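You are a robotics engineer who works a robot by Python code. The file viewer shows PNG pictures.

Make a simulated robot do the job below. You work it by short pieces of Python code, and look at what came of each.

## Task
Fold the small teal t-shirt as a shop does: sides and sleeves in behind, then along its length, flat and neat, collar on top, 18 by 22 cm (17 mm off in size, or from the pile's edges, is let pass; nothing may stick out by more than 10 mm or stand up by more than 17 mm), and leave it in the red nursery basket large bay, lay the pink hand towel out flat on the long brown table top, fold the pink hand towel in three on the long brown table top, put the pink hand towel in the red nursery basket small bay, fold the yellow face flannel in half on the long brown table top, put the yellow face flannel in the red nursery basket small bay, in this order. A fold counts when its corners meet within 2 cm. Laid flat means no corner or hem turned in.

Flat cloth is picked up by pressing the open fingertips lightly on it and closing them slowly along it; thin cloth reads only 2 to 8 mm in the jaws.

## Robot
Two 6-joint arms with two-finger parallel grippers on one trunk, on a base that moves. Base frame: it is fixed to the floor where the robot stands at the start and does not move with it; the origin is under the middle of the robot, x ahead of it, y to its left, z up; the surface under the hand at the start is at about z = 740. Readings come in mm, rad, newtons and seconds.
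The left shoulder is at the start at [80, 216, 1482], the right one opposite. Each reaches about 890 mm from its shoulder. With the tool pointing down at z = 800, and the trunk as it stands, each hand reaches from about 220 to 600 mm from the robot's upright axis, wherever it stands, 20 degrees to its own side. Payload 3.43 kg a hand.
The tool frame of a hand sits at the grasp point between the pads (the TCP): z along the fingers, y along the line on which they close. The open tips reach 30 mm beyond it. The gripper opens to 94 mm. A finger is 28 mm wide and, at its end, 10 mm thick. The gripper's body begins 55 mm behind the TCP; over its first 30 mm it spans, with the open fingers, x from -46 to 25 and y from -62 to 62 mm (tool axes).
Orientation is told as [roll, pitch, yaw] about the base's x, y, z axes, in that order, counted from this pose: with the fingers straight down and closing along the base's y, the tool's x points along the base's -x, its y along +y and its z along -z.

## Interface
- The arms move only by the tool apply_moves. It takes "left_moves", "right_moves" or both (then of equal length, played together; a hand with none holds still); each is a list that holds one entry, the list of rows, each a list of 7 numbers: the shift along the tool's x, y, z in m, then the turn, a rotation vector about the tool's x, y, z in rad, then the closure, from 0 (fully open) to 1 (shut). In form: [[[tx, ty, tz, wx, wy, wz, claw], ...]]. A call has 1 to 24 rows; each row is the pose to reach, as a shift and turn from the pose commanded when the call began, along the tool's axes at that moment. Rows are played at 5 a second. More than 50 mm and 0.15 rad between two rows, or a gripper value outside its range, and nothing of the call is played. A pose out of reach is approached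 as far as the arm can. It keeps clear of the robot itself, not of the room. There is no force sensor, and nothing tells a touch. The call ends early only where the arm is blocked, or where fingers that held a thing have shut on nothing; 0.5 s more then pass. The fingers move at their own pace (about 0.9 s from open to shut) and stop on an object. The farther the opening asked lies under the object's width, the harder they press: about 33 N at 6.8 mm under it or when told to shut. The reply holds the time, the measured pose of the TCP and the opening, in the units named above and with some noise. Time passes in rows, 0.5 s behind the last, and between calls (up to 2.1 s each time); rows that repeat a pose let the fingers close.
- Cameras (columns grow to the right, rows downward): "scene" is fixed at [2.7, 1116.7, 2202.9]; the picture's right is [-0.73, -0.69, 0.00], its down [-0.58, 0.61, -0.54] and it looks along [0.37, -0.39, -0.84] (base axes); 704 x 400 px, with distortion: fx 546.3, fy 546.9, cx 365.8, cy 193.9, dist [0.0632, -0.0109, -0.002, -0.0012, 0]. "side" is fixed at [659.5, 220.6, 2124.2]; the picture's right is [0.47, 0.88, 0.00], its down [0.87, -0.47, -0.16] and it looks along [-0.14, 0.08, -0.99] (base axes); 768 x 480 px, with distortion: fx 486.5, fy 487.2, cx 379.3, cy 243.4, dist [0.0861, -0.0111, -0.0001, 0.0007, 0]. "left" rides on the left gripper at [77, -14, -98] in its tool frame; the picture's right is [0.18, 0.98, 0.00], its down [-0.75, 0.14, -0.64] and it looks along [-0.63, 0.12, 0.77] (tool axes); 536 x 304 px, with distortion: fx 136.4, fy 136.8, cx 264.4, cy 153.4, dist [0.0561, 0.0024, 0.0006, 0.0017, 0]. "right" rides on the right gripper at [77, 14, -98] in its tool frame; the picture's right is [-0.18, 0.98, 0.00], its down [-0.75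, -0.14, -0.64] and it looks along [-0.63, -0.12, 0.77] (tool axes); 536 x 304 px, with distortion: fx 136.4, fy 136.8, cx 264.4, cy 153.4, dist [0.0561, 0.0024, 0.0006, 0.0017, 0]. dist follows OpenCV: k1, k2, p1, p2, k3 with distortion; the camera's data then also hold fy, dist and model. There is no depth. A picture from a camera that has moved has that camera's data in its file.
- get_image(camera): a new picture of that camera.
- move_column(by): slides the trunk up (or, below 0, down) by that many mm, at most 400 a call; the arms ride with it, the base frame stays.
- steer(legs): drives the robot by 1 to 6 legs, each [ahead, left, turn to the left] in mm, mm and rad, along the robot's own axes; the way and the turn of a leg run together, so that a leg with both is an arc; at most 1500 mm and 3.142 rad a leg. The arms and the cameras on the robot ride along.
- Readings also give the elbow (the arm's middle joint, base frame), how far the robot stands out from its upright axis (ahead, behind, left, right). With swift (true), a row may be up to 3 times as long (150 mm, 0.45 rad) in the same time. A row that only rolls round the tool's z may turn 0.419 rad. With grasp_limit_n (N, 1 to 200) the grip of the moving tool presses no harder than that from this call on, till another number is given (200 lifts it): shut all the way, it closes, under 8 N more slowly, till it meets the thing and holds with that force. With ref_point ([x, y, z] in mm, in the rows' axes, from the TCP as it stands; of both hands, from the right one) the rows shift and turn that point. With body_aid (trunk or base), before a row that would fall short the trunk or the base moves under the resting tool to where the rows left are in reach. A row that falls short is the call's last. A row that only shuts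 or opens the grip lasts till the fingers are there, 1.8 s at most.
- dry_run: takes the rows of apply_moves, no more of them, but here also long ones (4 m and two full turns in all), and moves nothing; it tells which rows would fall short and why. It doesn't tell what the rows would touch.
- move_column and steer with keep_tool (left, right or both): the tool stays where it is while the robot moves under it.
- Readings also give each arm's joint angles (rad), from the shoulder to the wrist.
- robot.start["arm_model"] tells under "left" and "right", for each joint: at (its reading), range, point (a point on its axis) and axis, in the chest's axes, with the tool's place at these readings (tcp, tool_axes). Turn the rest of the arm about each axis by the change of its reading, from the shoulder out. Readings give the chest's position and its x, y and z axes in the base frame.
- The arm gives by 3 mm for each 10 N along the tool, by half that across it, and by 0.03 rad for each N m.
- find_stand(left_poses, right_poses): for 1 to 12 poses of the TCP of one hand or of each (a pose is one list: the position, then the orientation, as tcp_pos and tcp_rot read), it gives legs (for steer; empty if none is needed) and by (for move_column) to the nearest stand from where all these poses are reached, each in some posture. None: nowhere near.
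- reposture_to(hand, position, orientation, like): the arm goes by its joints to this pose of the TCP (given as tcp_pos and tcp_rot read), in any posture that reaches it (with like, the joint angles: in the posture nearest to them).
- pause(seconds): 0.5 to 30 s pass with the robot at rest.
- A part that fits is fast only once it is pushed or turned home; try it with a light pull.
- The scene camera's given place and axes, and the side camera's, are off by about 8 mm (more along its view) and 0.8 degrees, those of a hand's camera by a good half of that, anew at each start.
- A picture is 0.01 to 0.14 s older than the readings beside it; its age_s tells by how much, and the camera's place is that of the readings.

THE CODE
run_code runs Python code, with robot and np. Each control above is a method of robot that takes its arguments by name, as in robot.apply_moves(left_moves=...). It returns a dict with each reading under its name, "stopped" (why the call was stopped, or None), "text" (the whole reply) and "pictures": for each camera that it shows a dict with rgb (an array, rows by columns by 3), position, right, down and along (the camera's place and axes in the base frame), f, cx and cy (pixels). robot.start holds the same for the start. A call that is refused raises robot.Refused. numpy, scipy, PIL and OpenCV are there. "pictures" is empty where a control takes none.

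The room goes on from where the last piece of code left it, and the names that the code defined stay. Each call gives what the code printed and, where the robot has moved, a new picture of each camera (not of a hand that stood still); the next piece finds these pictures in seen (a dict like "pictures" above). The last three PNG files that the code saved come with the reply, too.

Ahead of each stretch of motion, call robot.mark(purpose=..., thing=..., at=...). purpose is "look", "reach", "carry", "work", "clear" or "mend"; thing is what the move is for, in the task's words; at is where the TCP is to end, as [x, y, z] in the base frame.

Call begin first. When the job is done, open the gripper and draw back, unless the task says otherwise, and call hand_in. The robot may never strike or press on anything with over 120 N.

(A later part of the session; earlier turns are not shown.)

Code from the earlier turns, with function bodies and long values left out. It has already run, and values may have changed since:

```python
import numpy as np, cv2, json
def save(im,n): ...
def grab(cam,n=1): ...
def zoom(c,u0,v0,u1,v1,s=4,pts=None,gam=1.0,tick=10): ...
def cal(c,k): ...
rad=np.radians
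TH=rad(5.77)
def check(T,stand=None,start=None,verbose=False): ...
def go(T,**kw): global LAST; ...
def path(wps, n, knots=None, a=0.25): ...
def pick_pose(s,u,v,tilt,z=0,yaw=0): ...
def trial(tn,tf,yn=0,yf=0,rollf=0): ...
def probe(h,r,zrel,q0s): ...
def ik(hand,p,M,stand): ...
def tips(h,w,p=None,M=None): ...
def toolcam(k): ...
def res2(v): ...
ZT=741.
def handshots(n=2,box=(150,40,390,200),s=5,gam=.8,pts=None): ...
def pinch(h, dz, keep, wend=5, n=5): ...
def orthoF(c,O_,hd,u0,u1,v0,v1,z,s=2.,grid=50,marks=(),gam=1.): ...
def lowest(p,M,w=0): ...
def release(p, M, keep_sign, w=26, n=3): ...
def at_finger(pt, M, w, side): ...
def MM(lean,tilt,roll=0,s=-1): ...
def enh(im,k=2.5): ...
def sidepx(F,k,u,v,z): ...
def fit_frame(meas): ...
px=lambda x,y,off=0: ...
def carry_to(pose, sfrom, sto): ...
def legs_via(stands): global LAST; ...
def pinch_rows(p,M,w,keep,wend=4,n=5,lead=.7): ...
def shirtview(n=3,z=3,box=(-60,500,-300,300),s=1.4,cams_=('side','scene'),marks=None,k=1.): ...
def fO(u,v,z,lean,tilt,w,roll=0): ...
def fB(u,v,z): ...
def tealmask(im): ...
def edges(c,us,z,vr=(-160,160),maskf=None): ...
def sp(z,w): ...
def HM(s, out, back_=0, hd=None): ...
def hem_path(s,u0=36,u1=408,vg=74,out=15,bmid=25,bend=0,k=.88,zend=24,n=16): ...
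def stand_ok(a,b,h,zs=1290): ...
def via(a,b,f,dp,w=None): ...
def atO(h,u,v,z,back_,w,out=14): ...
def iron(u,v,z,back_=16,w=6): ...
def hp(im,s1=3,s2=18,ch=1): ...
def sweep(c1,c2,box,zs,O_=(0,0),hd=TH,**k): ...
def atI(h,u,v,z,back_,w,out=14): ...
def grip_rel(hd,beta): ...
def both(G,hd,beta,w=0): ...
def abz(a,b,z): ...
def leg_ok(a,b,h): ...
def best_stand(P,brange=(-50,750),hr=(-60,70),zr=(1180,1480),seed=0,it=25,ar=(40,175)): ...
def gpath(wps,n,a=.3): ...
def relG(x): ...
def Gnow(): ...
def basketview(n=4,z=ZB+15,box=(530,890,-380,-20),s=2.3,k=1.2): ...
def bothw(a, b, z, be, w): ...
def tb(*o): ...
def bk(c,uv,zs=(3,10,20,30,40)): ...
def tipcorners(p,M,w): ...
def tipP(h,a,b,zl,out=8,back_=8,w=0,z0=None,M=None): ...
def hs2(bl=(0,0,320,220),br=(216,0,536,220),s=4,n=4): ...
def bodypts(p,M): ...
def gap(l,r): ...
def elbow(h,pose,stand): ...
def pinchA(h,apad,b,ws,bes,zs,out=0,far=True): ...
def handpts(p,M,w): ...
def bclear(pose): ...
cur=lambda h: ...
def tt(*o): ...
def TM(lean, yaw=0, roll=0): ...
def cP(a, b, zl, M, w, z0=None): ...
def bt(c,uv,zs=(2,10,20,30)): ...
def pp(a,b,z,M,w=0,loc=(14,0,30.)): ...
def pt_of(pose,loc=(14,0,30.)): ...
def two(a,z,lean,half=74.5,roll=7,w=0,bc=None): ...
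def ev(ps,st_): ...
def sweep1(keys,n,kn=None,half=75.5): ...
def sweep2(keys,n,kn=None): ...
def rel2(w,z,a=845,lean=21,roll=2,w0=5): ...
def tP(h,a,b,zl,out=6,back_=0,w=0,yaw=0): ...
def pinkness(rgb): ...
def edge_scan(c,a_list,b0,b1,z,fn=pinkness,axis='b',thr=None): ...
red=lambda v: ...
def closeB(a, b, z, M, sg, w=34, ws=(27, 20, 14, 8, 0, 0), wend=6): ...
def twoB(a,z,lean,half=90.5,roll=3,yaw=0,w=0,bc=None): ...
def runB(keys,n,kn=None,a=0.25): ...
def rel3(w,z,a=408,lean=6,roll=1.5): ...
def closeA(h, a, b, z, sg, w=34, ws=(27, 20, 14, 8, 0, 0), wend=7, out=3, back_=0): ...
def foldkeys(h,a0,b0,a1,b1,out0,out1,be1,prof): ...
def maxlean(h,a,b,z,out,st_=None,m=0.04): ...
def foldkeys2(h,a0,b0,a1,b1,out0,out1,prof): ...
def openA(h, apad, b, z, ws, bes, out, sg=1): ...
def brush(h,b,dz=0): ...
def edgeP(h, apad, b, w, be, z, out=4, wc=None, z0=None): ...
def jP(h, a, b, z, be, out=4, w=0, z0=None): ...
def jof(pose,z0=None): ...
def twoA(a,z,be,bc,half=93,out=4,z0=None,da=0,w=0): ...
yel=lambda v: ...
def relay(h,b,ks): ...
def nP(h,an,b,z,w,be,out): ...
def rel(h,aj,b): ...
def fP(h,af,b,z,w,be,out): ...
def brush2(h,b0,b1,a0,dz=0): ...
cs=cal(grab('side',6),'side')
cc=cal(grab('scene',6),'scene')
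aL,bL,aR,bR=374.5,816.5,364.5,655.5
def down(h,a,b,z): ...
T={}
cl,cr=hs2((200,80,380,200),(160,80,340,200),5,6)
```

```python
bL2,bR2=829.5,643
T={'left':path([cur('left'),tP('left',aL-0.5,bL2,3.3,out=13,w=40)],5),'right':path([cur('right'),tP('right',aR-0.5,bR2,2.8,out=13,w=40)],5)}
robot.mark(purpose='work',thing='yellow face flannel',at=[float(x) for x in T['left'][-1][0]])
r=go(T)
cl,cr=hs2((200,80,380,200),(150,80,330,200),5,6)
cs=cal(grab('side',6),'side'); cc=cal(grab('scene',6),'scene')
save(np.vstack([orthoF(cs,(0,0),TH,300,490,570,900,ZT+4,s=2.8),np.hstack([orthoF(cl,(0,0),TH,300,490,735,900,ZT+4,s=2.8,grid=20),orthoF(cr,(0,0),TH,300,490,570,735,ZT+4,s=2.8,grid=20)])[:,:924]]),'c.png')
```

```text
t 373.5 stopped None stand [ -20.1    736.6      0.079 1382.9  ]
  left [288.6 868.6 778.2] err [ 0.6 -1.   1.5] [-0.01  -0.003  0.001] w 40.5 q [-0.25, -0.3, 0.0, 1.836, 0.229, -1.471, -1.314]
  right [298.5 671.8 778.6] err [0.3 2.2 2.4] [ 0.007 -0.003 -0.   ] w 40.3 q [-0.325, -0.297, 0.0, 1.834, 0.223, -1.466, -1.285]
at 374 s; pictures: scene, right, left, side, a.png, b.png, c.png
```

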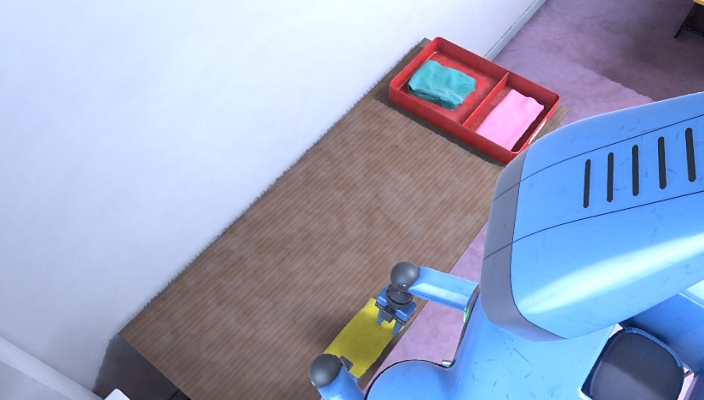

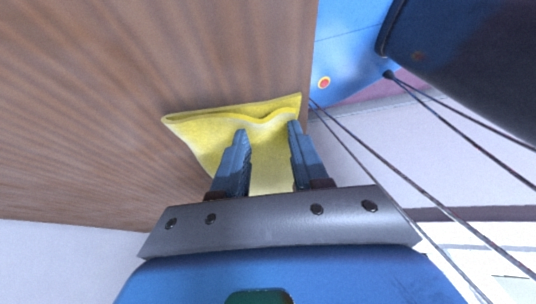

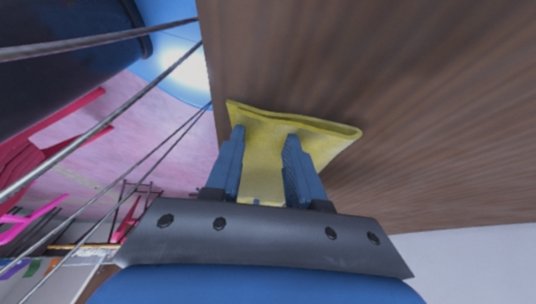

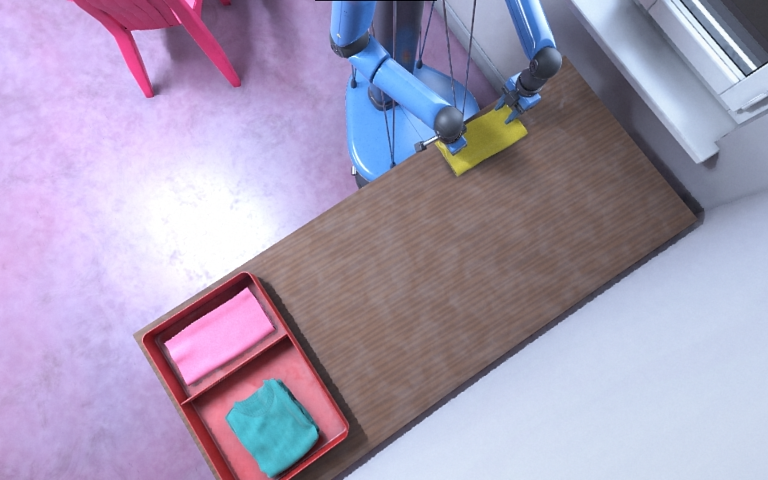

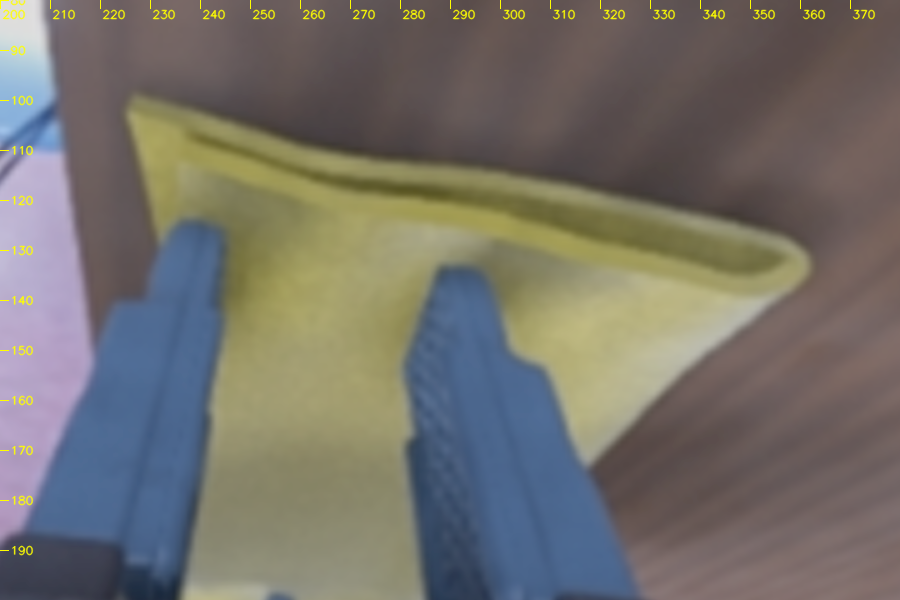

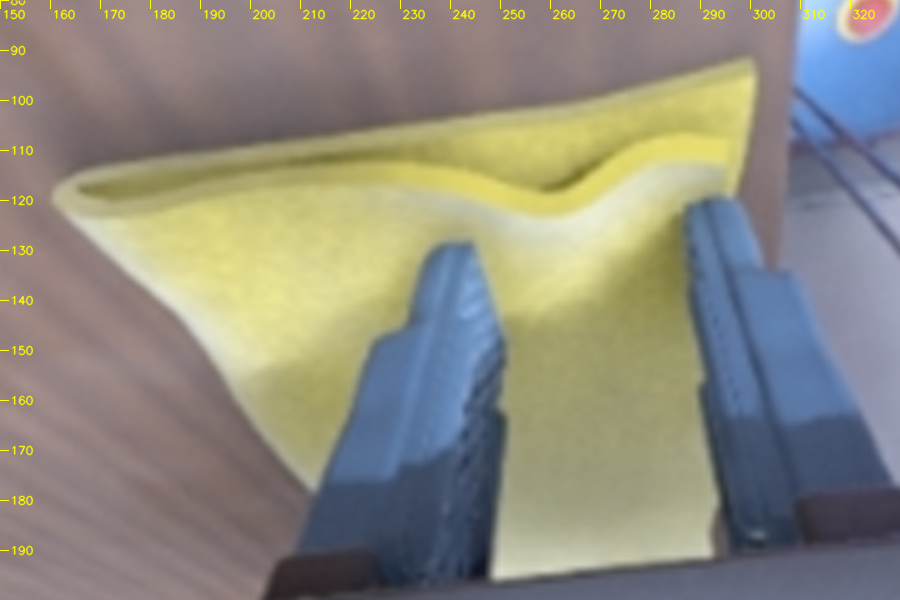

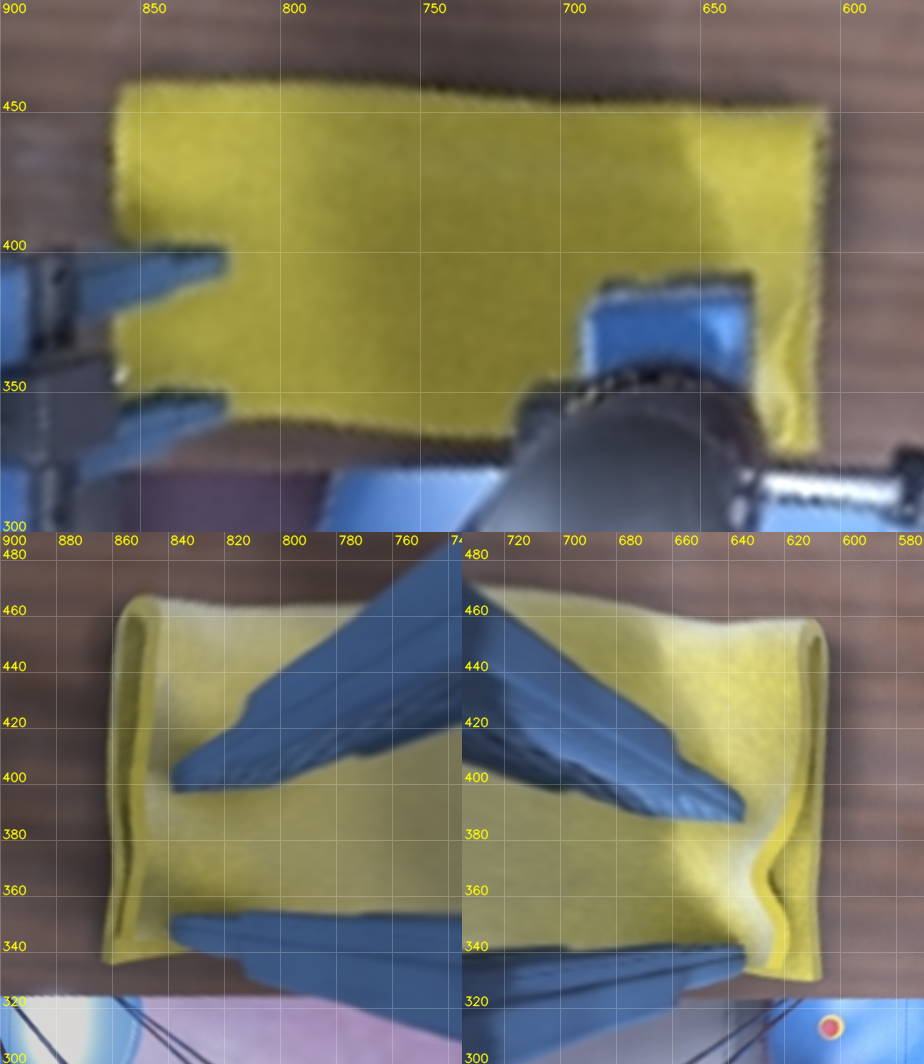

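```python
aL,bL,aR,bR=374,829,364,643.5
ws=(34,28,22,16,10,0,0)
T={'left':closeA('left',aL,bL,2.5,1,w=40,ws=ws,wend=9,out=13),'right':closeA('right',aR,bR,2.2,1,w=40,ws=ws,wend=9,out=13)}
robot.mark(purpose='reach',thing='yellow face flannel',at=[float(x) for x in T['left'][-1][0]])
r=go(T)
print(jof(cur('left')),jof(cur('right')))
cl,cr=hs2((200,80,380,200),(150,80,330,200),5,6)
cs=cal(grab('side',6),'side'); cc=cal(grab('scene',6),'scene')
save(np.vstack([orthoF(cs,(0,0),TH,300,490,570,900,ZT+4,s=2.8),np.hstack([orthoF(cl,(0,0),TH,300,490,735,900,ZT+4,s=2.8,grid=20),orthoF(cr,(0,0),TH,300,490,570,735,ZT+4,s=2.8,grid=20)])[:,:924]]),'c.png')
```

```text
t 375.9 stopped None stand [ -20.6    736.8      0.079 1382.9  ]
  left [303.4 871.  778.1] err [-0.1  0.3  2.2] [ 0.    -0.002 -0.004] w 4.4 q [-0.237, -0.258, 0.0, 1.803, 0.22, -1.487, -1.326]
  right [314.  674.  778.7] err [0.4 2.3 3.1] [ 0.005 -0.003 -0.   ] w 4.8 q [-0.311, -0.255, 0.0, 1.801, 0.222, -1.478, -1.295]
[389.5   829.      5.649] [379.5   643.5     5.349]
at 376 s; pictures: scene, right, left, side, a.png, b.png, c.png
```

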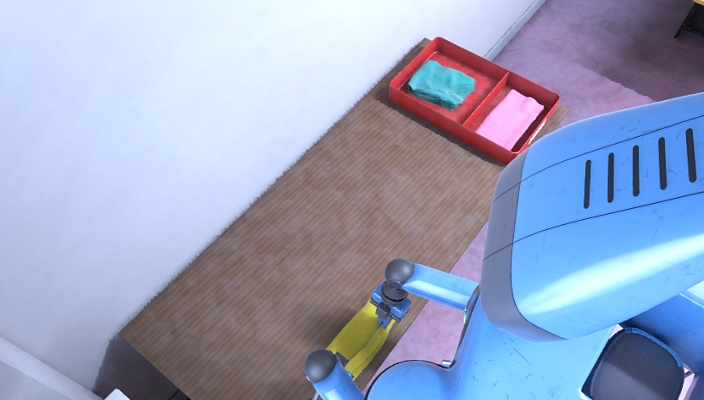

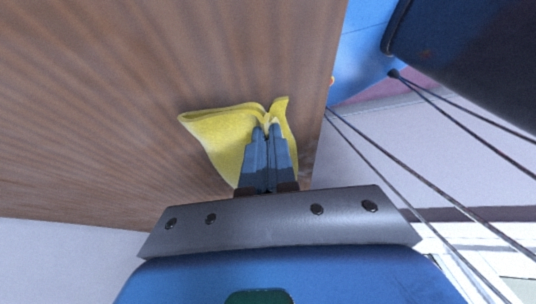

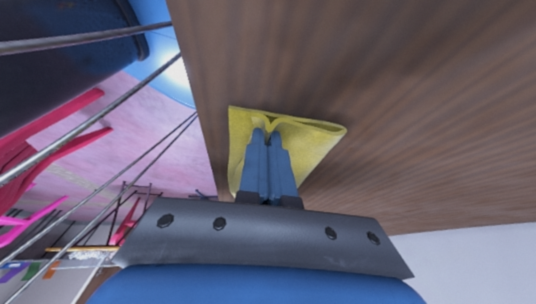

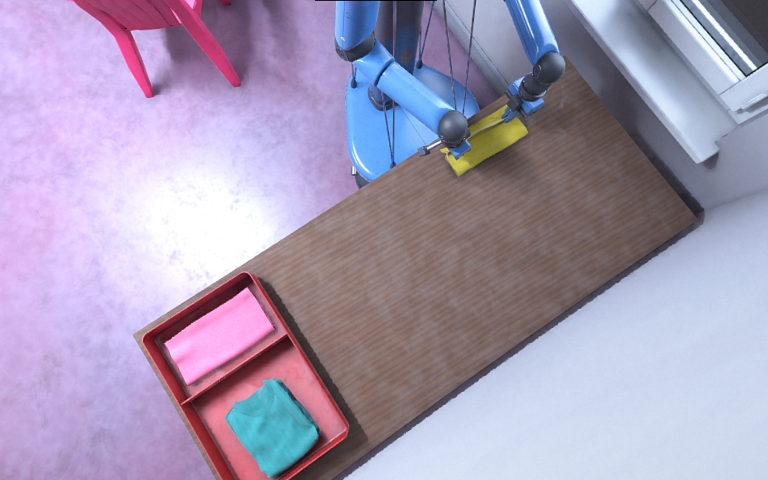

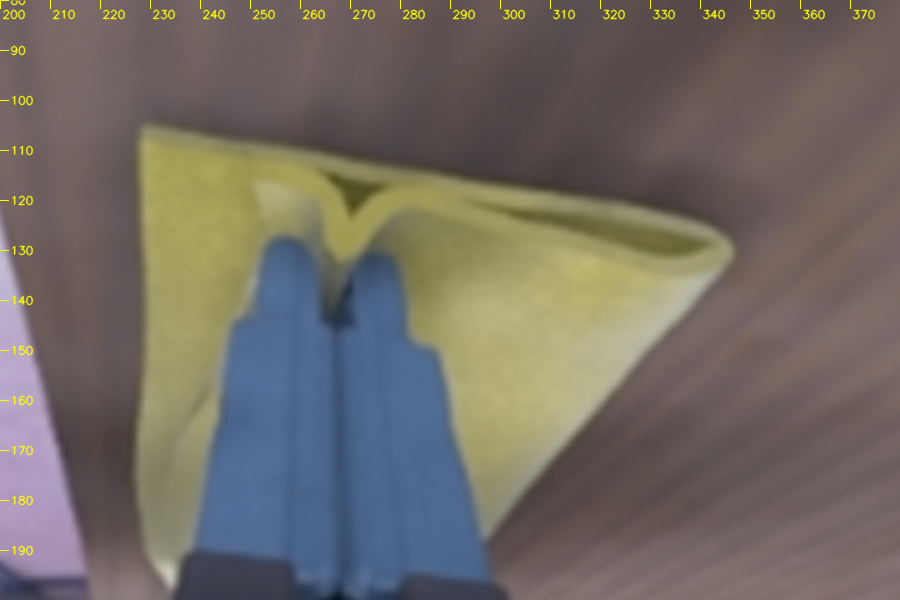

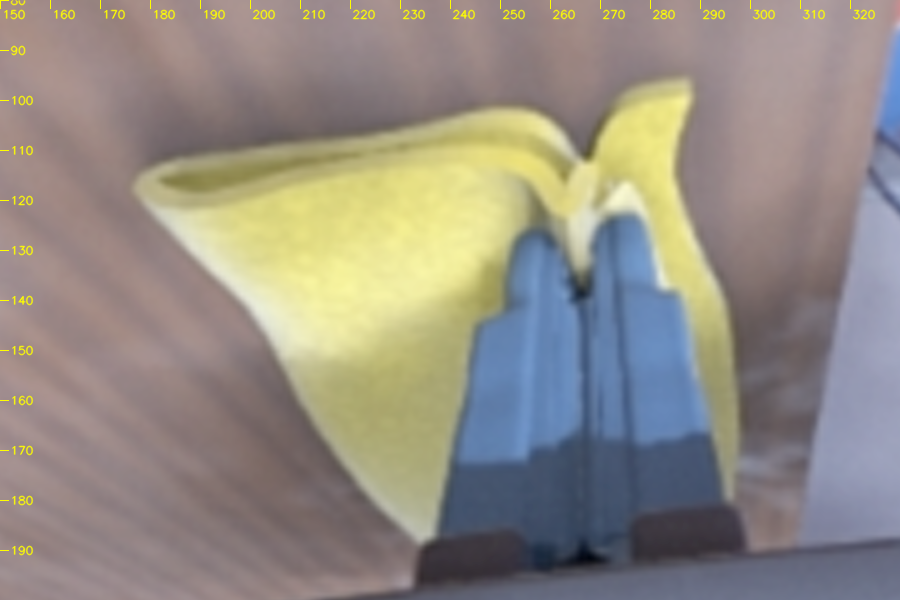

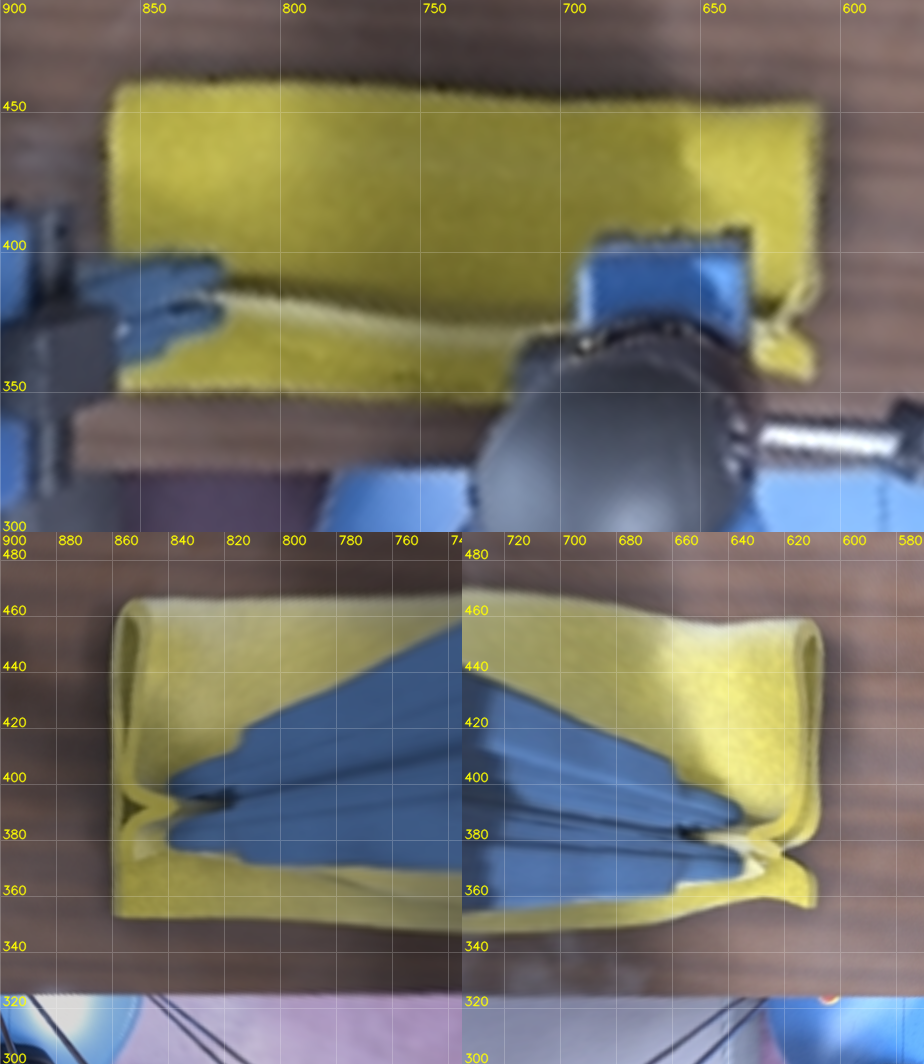

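```python
L0=[tP('left',387,829,8.5,out=13,w=0),tP('left',382,829.5,8,out=13,w=0),tP('left',381.5,829.5,3.2,out=13,w=0)]
R0_=[cur('right')]*3
ws=(12,19,26,33,40,40)
L0+=openA('left',386,829.5,3.2,ws,[0]*6,13); R0_=list(R0_)+openA('right',384,643,3.0,ws,[0]*6,13)
def over(h,st,b0,b1,a1):
    c=jof(st)
    return path([st,tP(h,c[0]+1,b0,15,out=12,back_=0,w=40),tP(h,c[0]+25,(b0+b1)/2,32,out=9,back_=-2,w=38),tP(h,a1-6,b1,34,out=4,back_=-6,w=36)],7)
L0+=over('left',L0[-1],829.5,827,450); R0_+=over('right',R0_[-1],643,641,444)
T={'left':L0,'right':R0_}
check(T)
robot.mark(purpose='mend',thing='yellow face flannel',at=[float(x) for x in T['left'][-1][0]])
r=go(T)
cl,cr=hs2((160,70,340,200),(200,70,380,200),5,6)
cs=cal(grab('side',6),'side'); cc=cal(grab('scene',6),'scene')
save(np.vstack([orthoF(cs,(0,0),TH,300,490,570,900,ZT+4,s=2.8),np.hstack([orthoF(cl,(0,0),TH,300,490,735,900,ZT+4,s=2.8,grid=20),orthoF(cr,(0,0),TH,300,490,570,735,ZT+4,s=2.8,grid=20)])[:,:924]]),'c.png')
```

```text
rows 16 margin {'left': 0.27, 'right': 0.27} clear 61 step 17.9 0.034
t 379.7 stopped None stand [ -19.8    736.8      0.079 1382.9  ]
  left [361.1 871.1 808.8] err [-0.4  1.3  0.1] [-0.004 -0.     0.001] w 36.9 q [-0.283, -0.031, 0.0, 1.695, 0.103, -1.742, -1.25]
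  right [373.9 681.2 809. ] err [-0.8  1.2  0.3] [-0.001 -0.006 -0.005] w 37.1 q [-0.339, -0.023, 0.0, 1.686, 0.098, -1.737, -1.234]
at 380 s; pictures: scene, right, left, side, a.png, b.png, c.png
```

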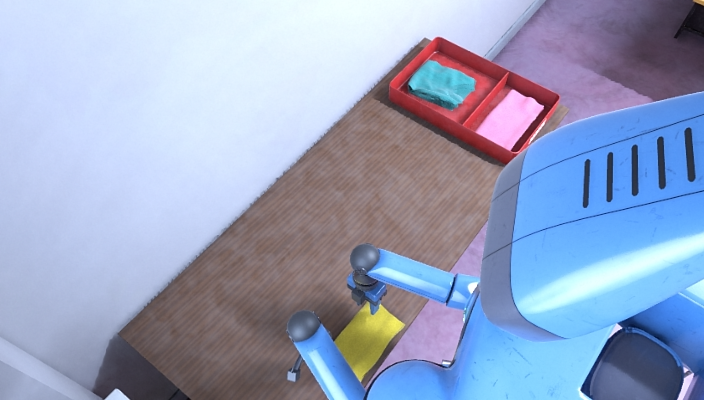

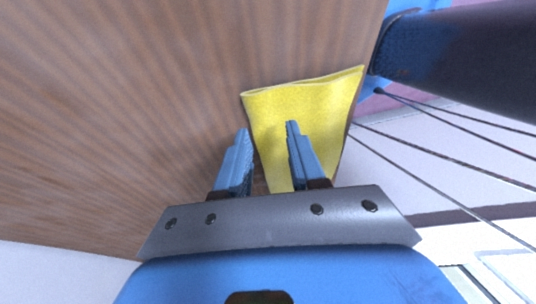

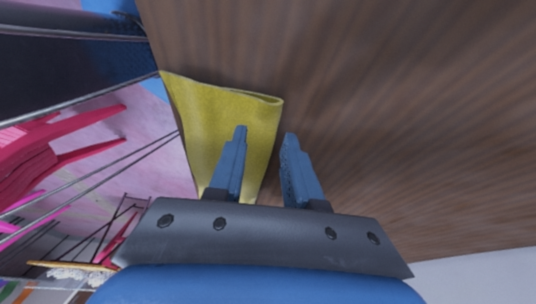

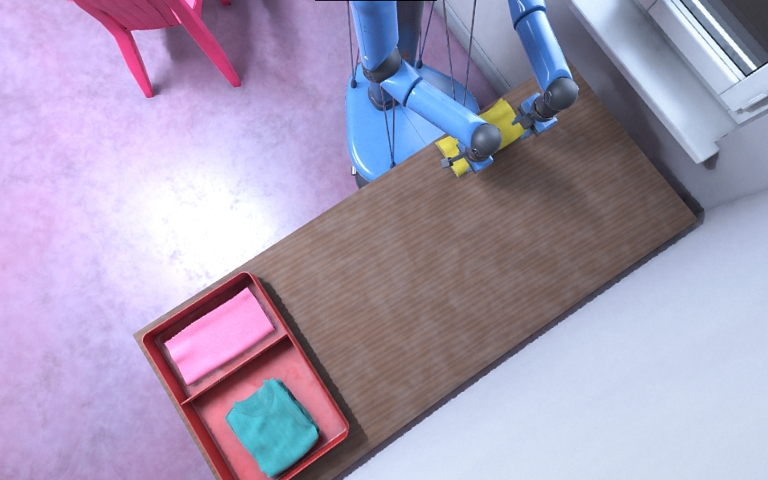

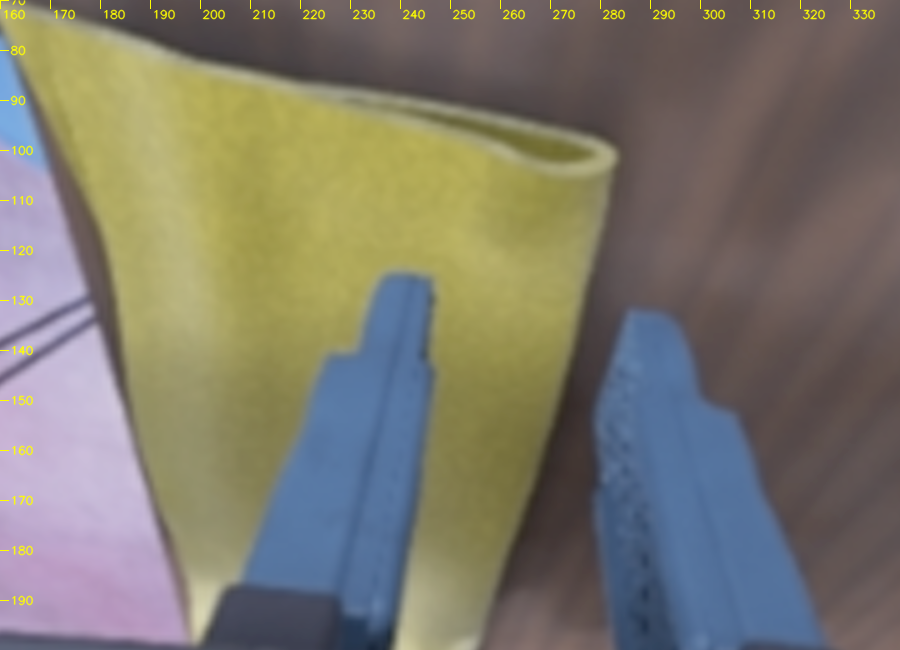

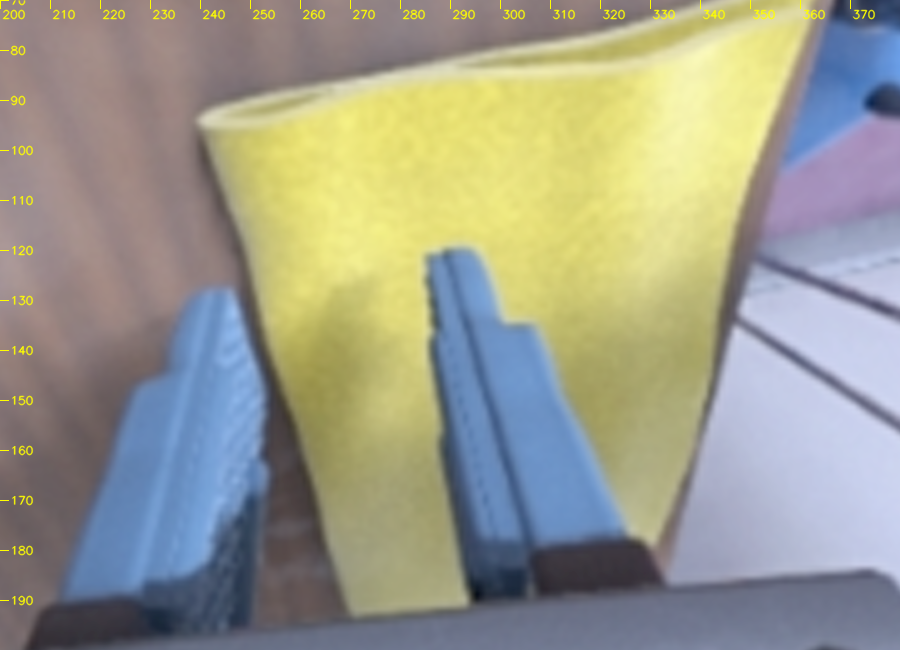

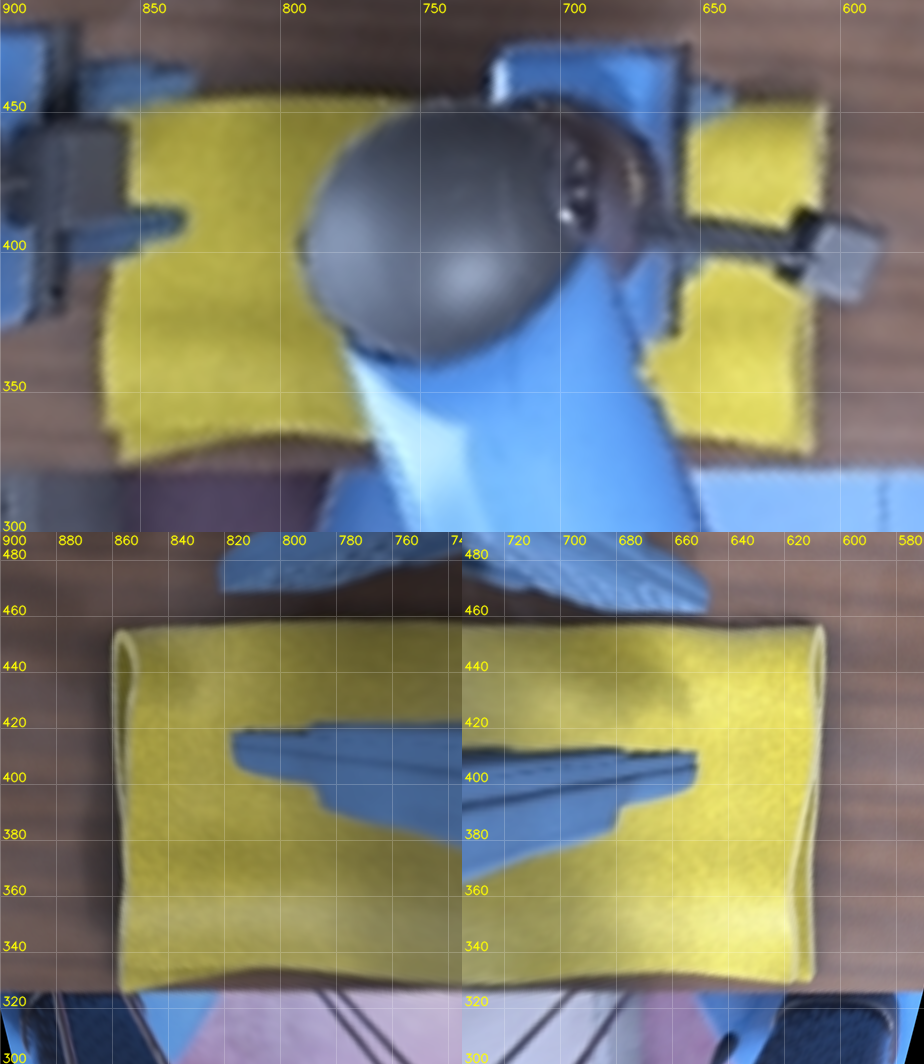

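```python
cl=cal(grab('left',12),'left'); cr=cal(grab('right',12),'right'); cs=cal(grab('side',12),'side')
save(np.hstack([zoom(cl,148,58,208,118,8,gam=1.0),zoom(cr,318,52,378,112,8,gam=1.6)]),'a.png')
save(zoom(cs,482,88,532,138,14,gam=1.0),'b.png')
for z in (5,7): 
    print(z,'side',edge_scan(cs,[850,830,810,790,620],490,430,z,fn=yel,axis='a'))
    print(z,'L',edge_scan(cl,[850,840,830],466,440,z,fn=yel,axis='a'),'R',edge_scan(cr,[615,625,635,645],466,440,z,fn=yel,axis='a'))
```

```text
5 side [449.0, 453.0, 455.0, 455.0, 450.5]
5 L [454.0, 454.5, 455.0] R [453.0, 452.5, 452.0, 453.5]
7 side [449.5, 453.0, 455.0, 455.5, 450.5]
7 L [453.5, 454.5, 455.0] R [452.5, 452.5, 452.0, 454.0]
at 380 s; pictures: a.png, b.png
```

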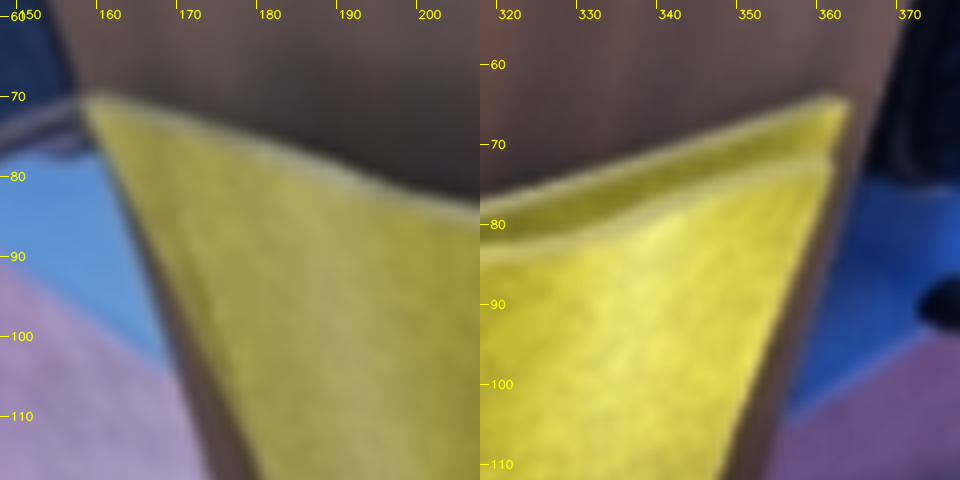

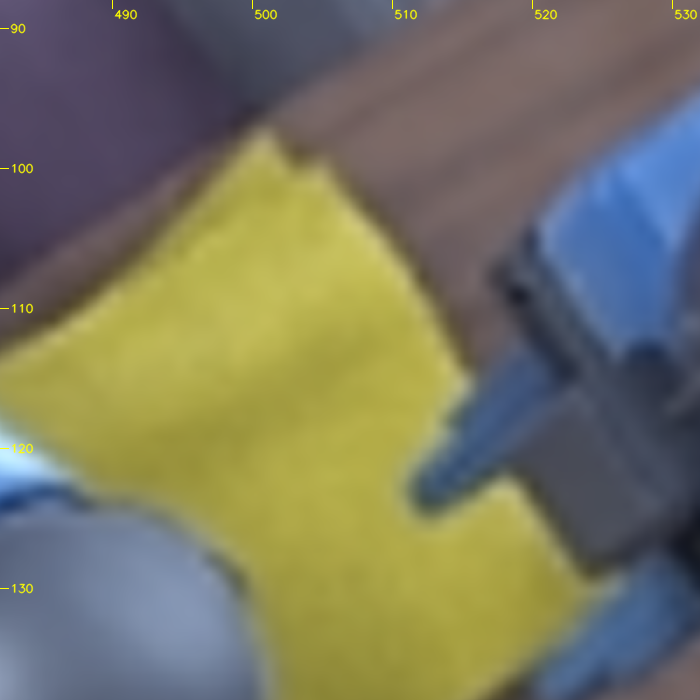

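```python
def pinP(h,apin,b,w,be,z,out=2,wc=None,z0=None):
    p=tipP(h,apin+w/2*np.cos(rad(be)),b,z,out=out,back_=be,w=w,z0=ZT if z0 is None else z0)
    return (p[0],p[1],w if wc is None else wc)
pL,pR=426.5,425.5
KL=[pinP('left',pL+7.5,827,36,-5.5,15,3),pinP('left',pL+6,827,36,-5.3,5.5),pinP('left',pL+1,827,36,-5.3,1.5),pinP('left',pL,827,36,-5.3,-1.0)]
KR=[pinP('right',pR+1,641,36,-5.5,15,3),pinP('right',pR+1,641,36,-5.3,5.5),pinP('right',pR,641,36,-5.3,1.2),pinP('right',pR,641,36,-5.3,-1.4)]
T={'left':path([cur('left')]+KL,7),'right':path([cur('right')]+KR,7)}
check(T)
robot.mark(purpose='reach',thing='yellow face flannel',at=[float(x) for x in T['left'][-1][0]])
r=go(T)
cl,cr=hs2((190,70,330,170),(200,70,340,170),6,6)
```

```text
rows 7 margin {'left': 0.28, 'right': 0.28} clear 50 step 6.9 0.012
t 381.6 stopped None stand [ -19.7    736.8      0.079 1383.1  ]
  left [362.1 869.6 774.2] err [0.4 0.8 1.3] [-0.005  0.001  0.003] w 36.7 q [-0.307, -0.021, 0.0, 1.576, 0.068, -1.632, -1.236]
  right [379.8 683.  774.6] err [0.2 1.4 2.1] [ 0.003 -0.001  0.001] w 37.1 q [-0.354, 0.002, 0.0, 1.552, 0.066, -1.628, -1.236]
at 382 s; pictures: scene, right, left, side, a.png, b.png
```

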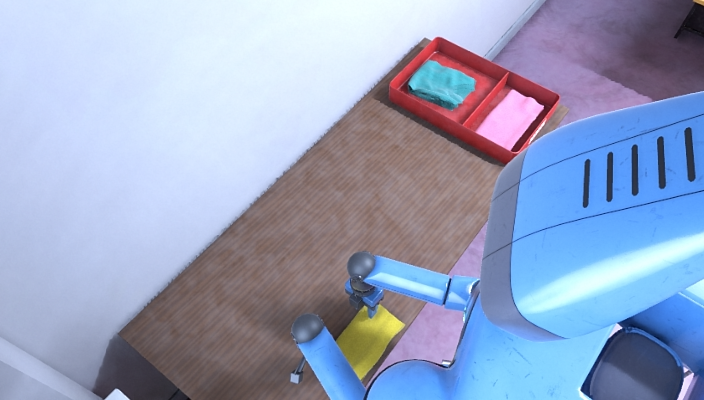

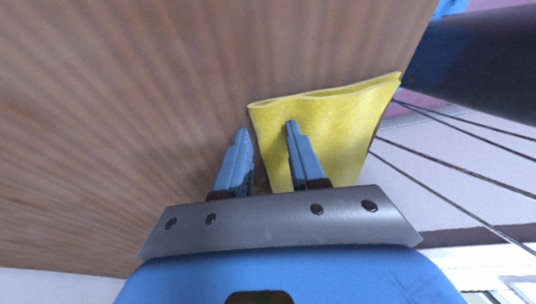

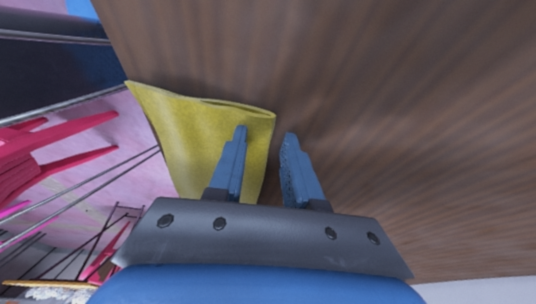

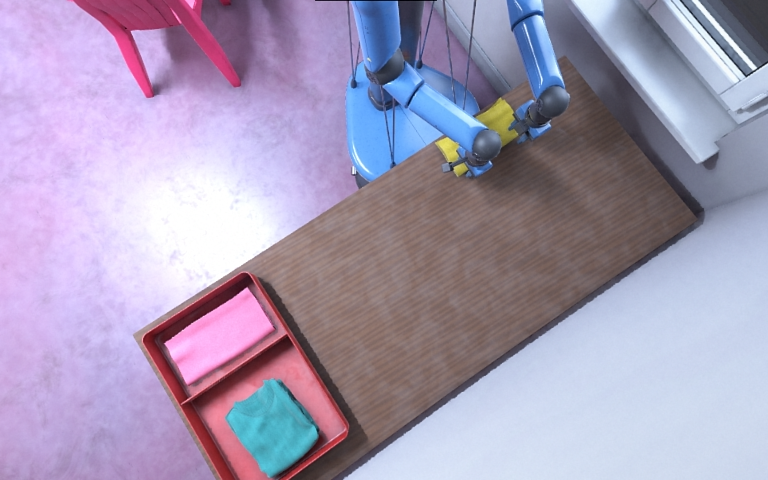

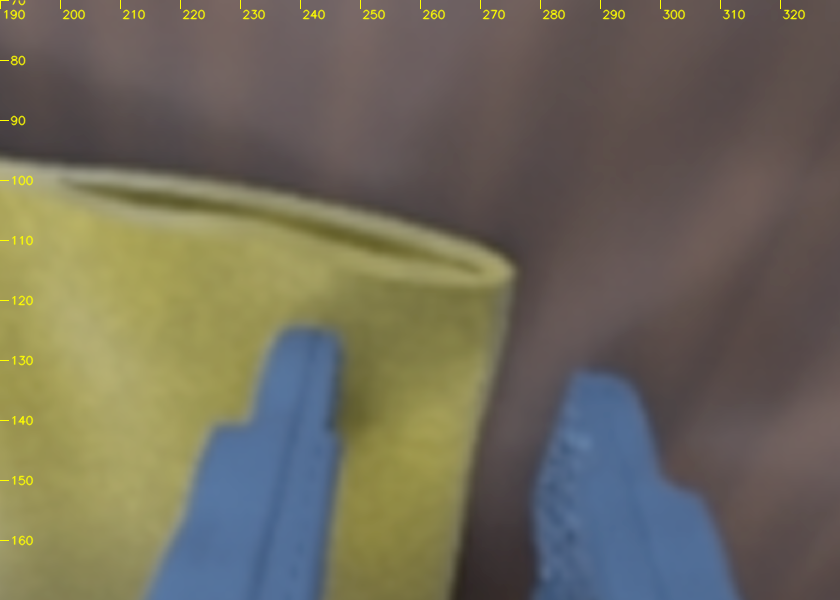

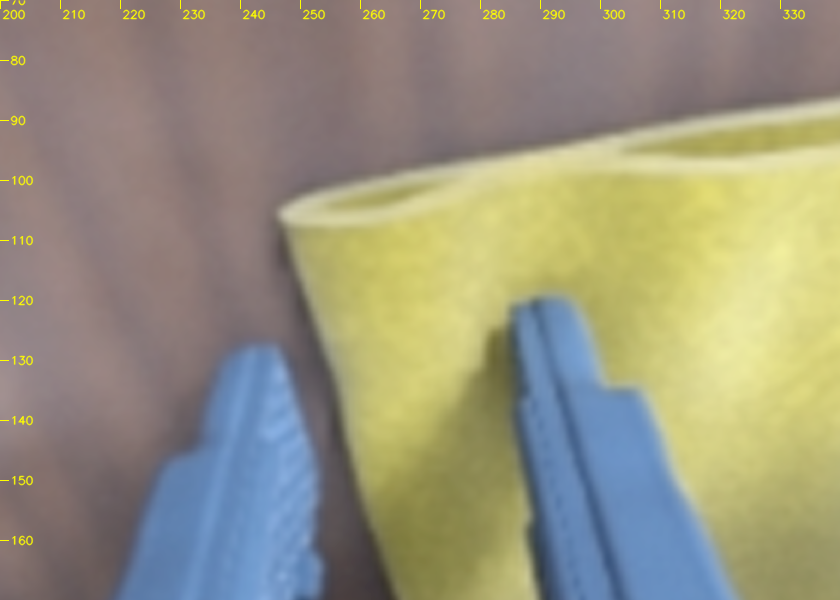

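```python
seq=[(30,-6.2,30),(24,-7.2,24),(18,-8.8,18),(12,-11,12),(8,-12,0),(7,-12,0),(7,-12,0)]
T={'left':[pinP('left',pL,827,w,be,-1.0,wc=wc) for w,be,wc in seq],'right':[pinP('right',pR,641,w,be,-1.4,wc=wc) for w,be,wc in seq]}
check(T)
robot.mark(purpose='reach',thing='yellow face flannel',at=[float(x) for x in T['left'][-1][0]])
r=go(T)
print(jof(cur('left')),jof(cur('right')))
cl,cr=hs2((130,70,300,170),(230,60,400,160),6,6)
cs=cal(grab('side',6),'side')
save(np.vstack([orthoF(cs,(0,0),TH,300,490,570,900,ZT+4,s=2.8),np.hstack([orthoF(cl,(0,0),TH,300,490,735,900,ZT+4,s=2.8,grid=20),orthoF(cr,(0,0),TH,300,490,570,735,ZT+4,s=2.8,grid=20)])[:,:924]]),'c.png')
```

```text
rows 7 margin {'left': 0.28, 'right': 0.29} clear 50 step 2.5 0.038
t 383.4 stopped None stand [ -19.9    736.9      0.079 1382.9  ]
  left [351.7 867.8 774.8] err [1.  0.1 2.2] [-0.003  0.     0.004] w 4.4 q [-0.298, 0.016, 0.0, 1.527, 0.103, -1.728, -1.236]
  right [370.1 683.1 775.1] err [1.5 2.6 2.9] [ 0.003 -0.005  0.001] w 6.1 q [-0.346, 0.04, 0.0, 1.499, 0.101, -1.723, -1.239]
[429.924 827.      2.285] [428.924 641.      1.885]
at 383 s; pictures: scene, right, left, side, a.png, b.png, c.png
```

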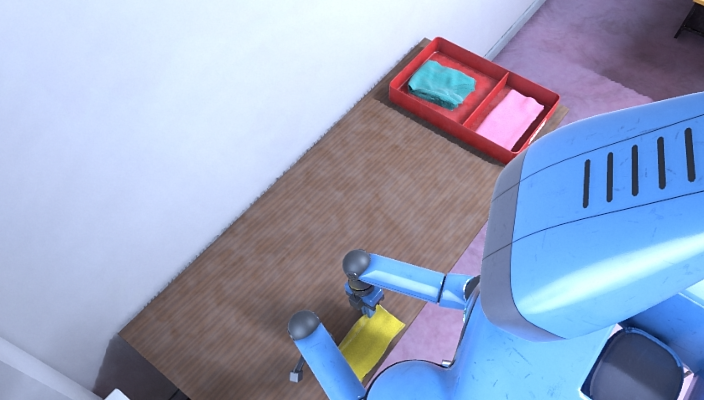

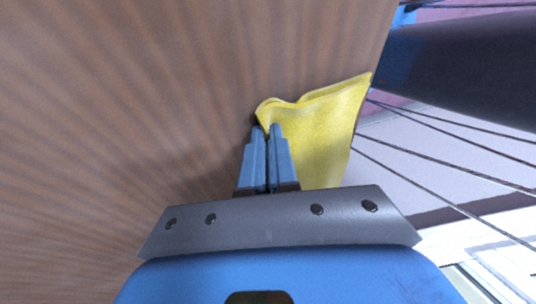

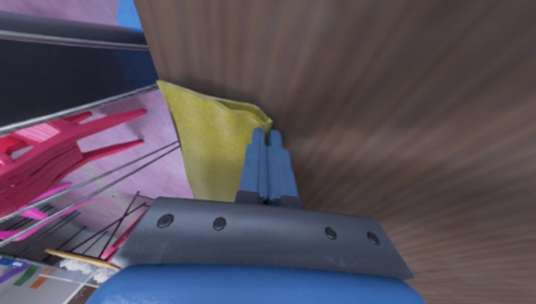

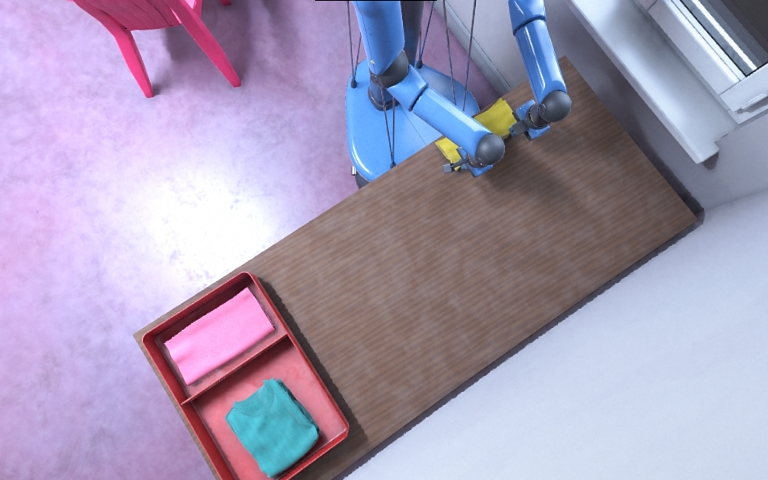

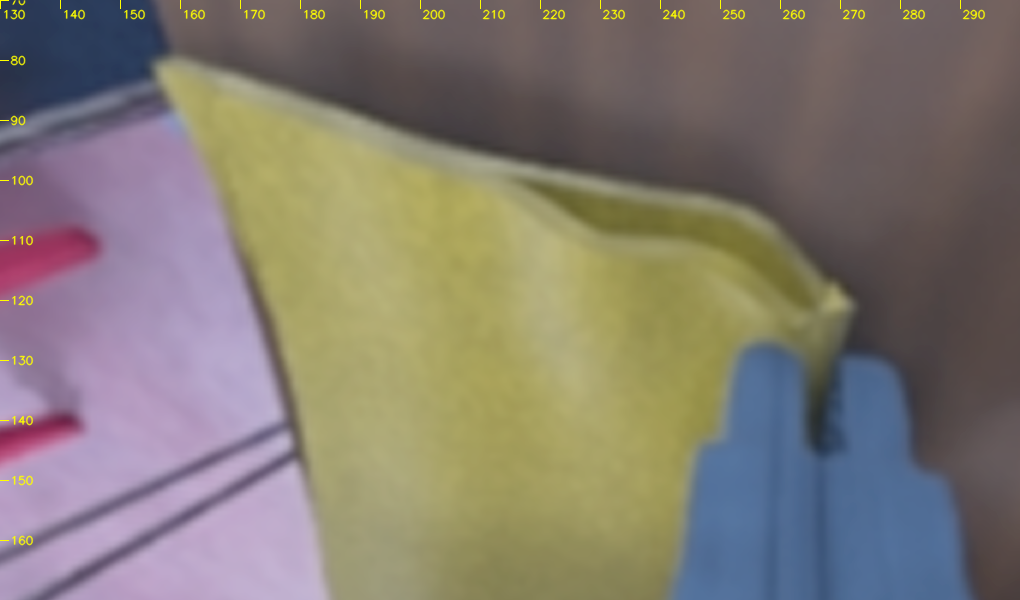

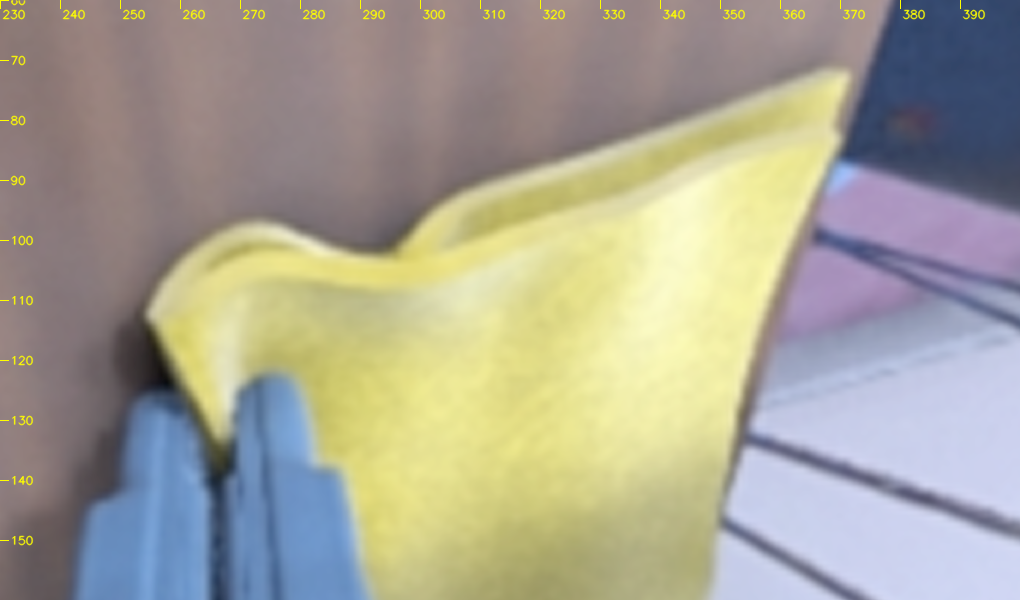

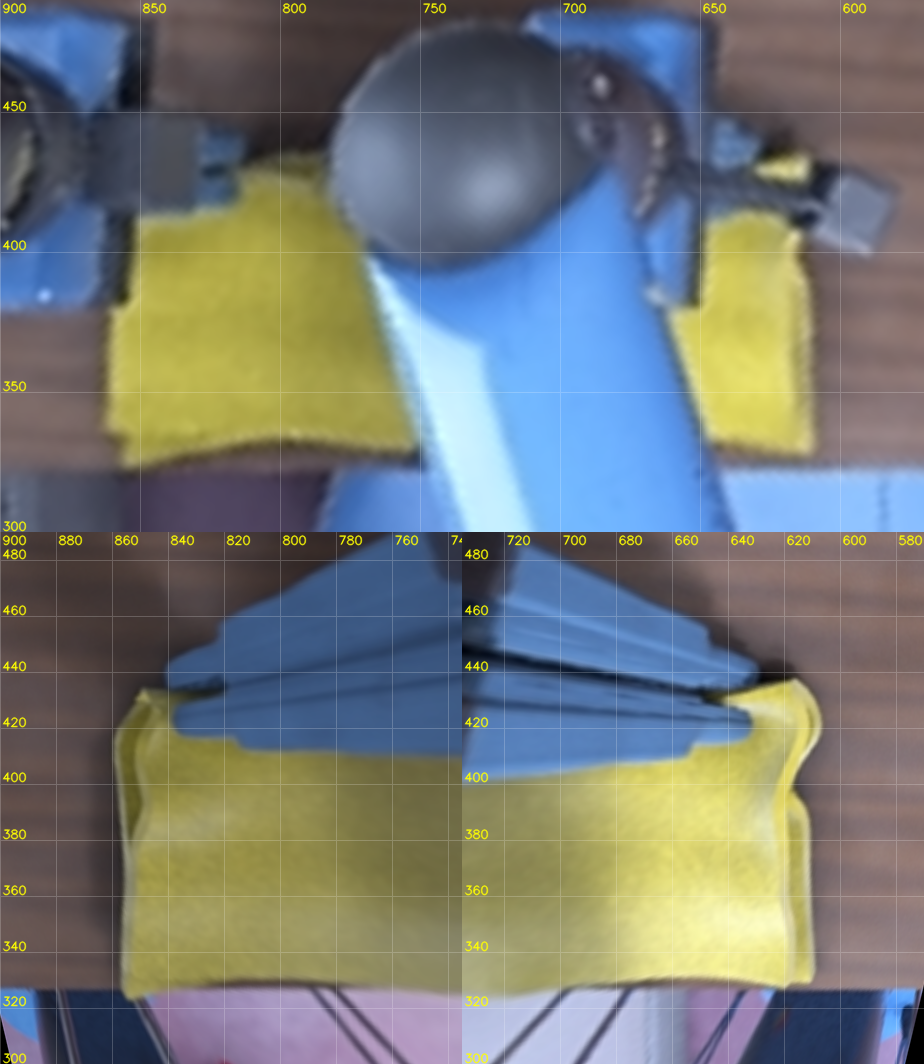

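```python
keys=[twoA(428,22,-9,734,half=93,out=2,z0=ZT,da=-0.5),twoA(418,62,0,734,half=93,out=3,z0=ZT),twoA(412,108,9,734,half=93.5,out=4,z0=ZT),twoA(422,160,16,734,half=93.5,out=4,z0=ZT),twoA(432,208,21,734,half=93.5,out=4,z0=ZT)]
T=runB(keys,14)
check(T)
```

```text
rows 14 margin {'left': 0.17, 'right': 0.19} clear 50 step 19.0 0.056
at 383 s; pictures: none, as the robot has not moved
```

```python
robot.mark(purpose='carry',thing='yellow face flannel',at=[float(x) for x in T['left'][-1][0]])
r=go(T)
cl,cr=hs2((180,60,340,180),(190,60,350,180),6,8)
cs=cal(grab('side',6),'side'); cc=cal(grab('scene',6),'scene')
save(np.hstack([zoom(cs,430,60,550,190,5),zoom(cc,290,260,410,390,5)]),'c.png')
```

```text
t 386.5 stopped None stand [ -19.4    736.9      0.079 1382.9  ]
  left [335.4 868.1 977.1] err [-0.3  0.4  0.2] [-0.003  0.    -0.004] w 4.1 q [-0.44, -0.244, 0.0, 2.405, -0.094, -1.799, -1.164]
  right [354.3 679.  977.6] err [-0.7  1.5  0.7] [ 0.003  0.001 -0.001] w 4.8 q [-0.48, -0.215, 0.0, 2.381, -0.094, -1.805, -1.162]
at 387 s; pictures: scene, right, left, side, a.png, b.png, c.png
```

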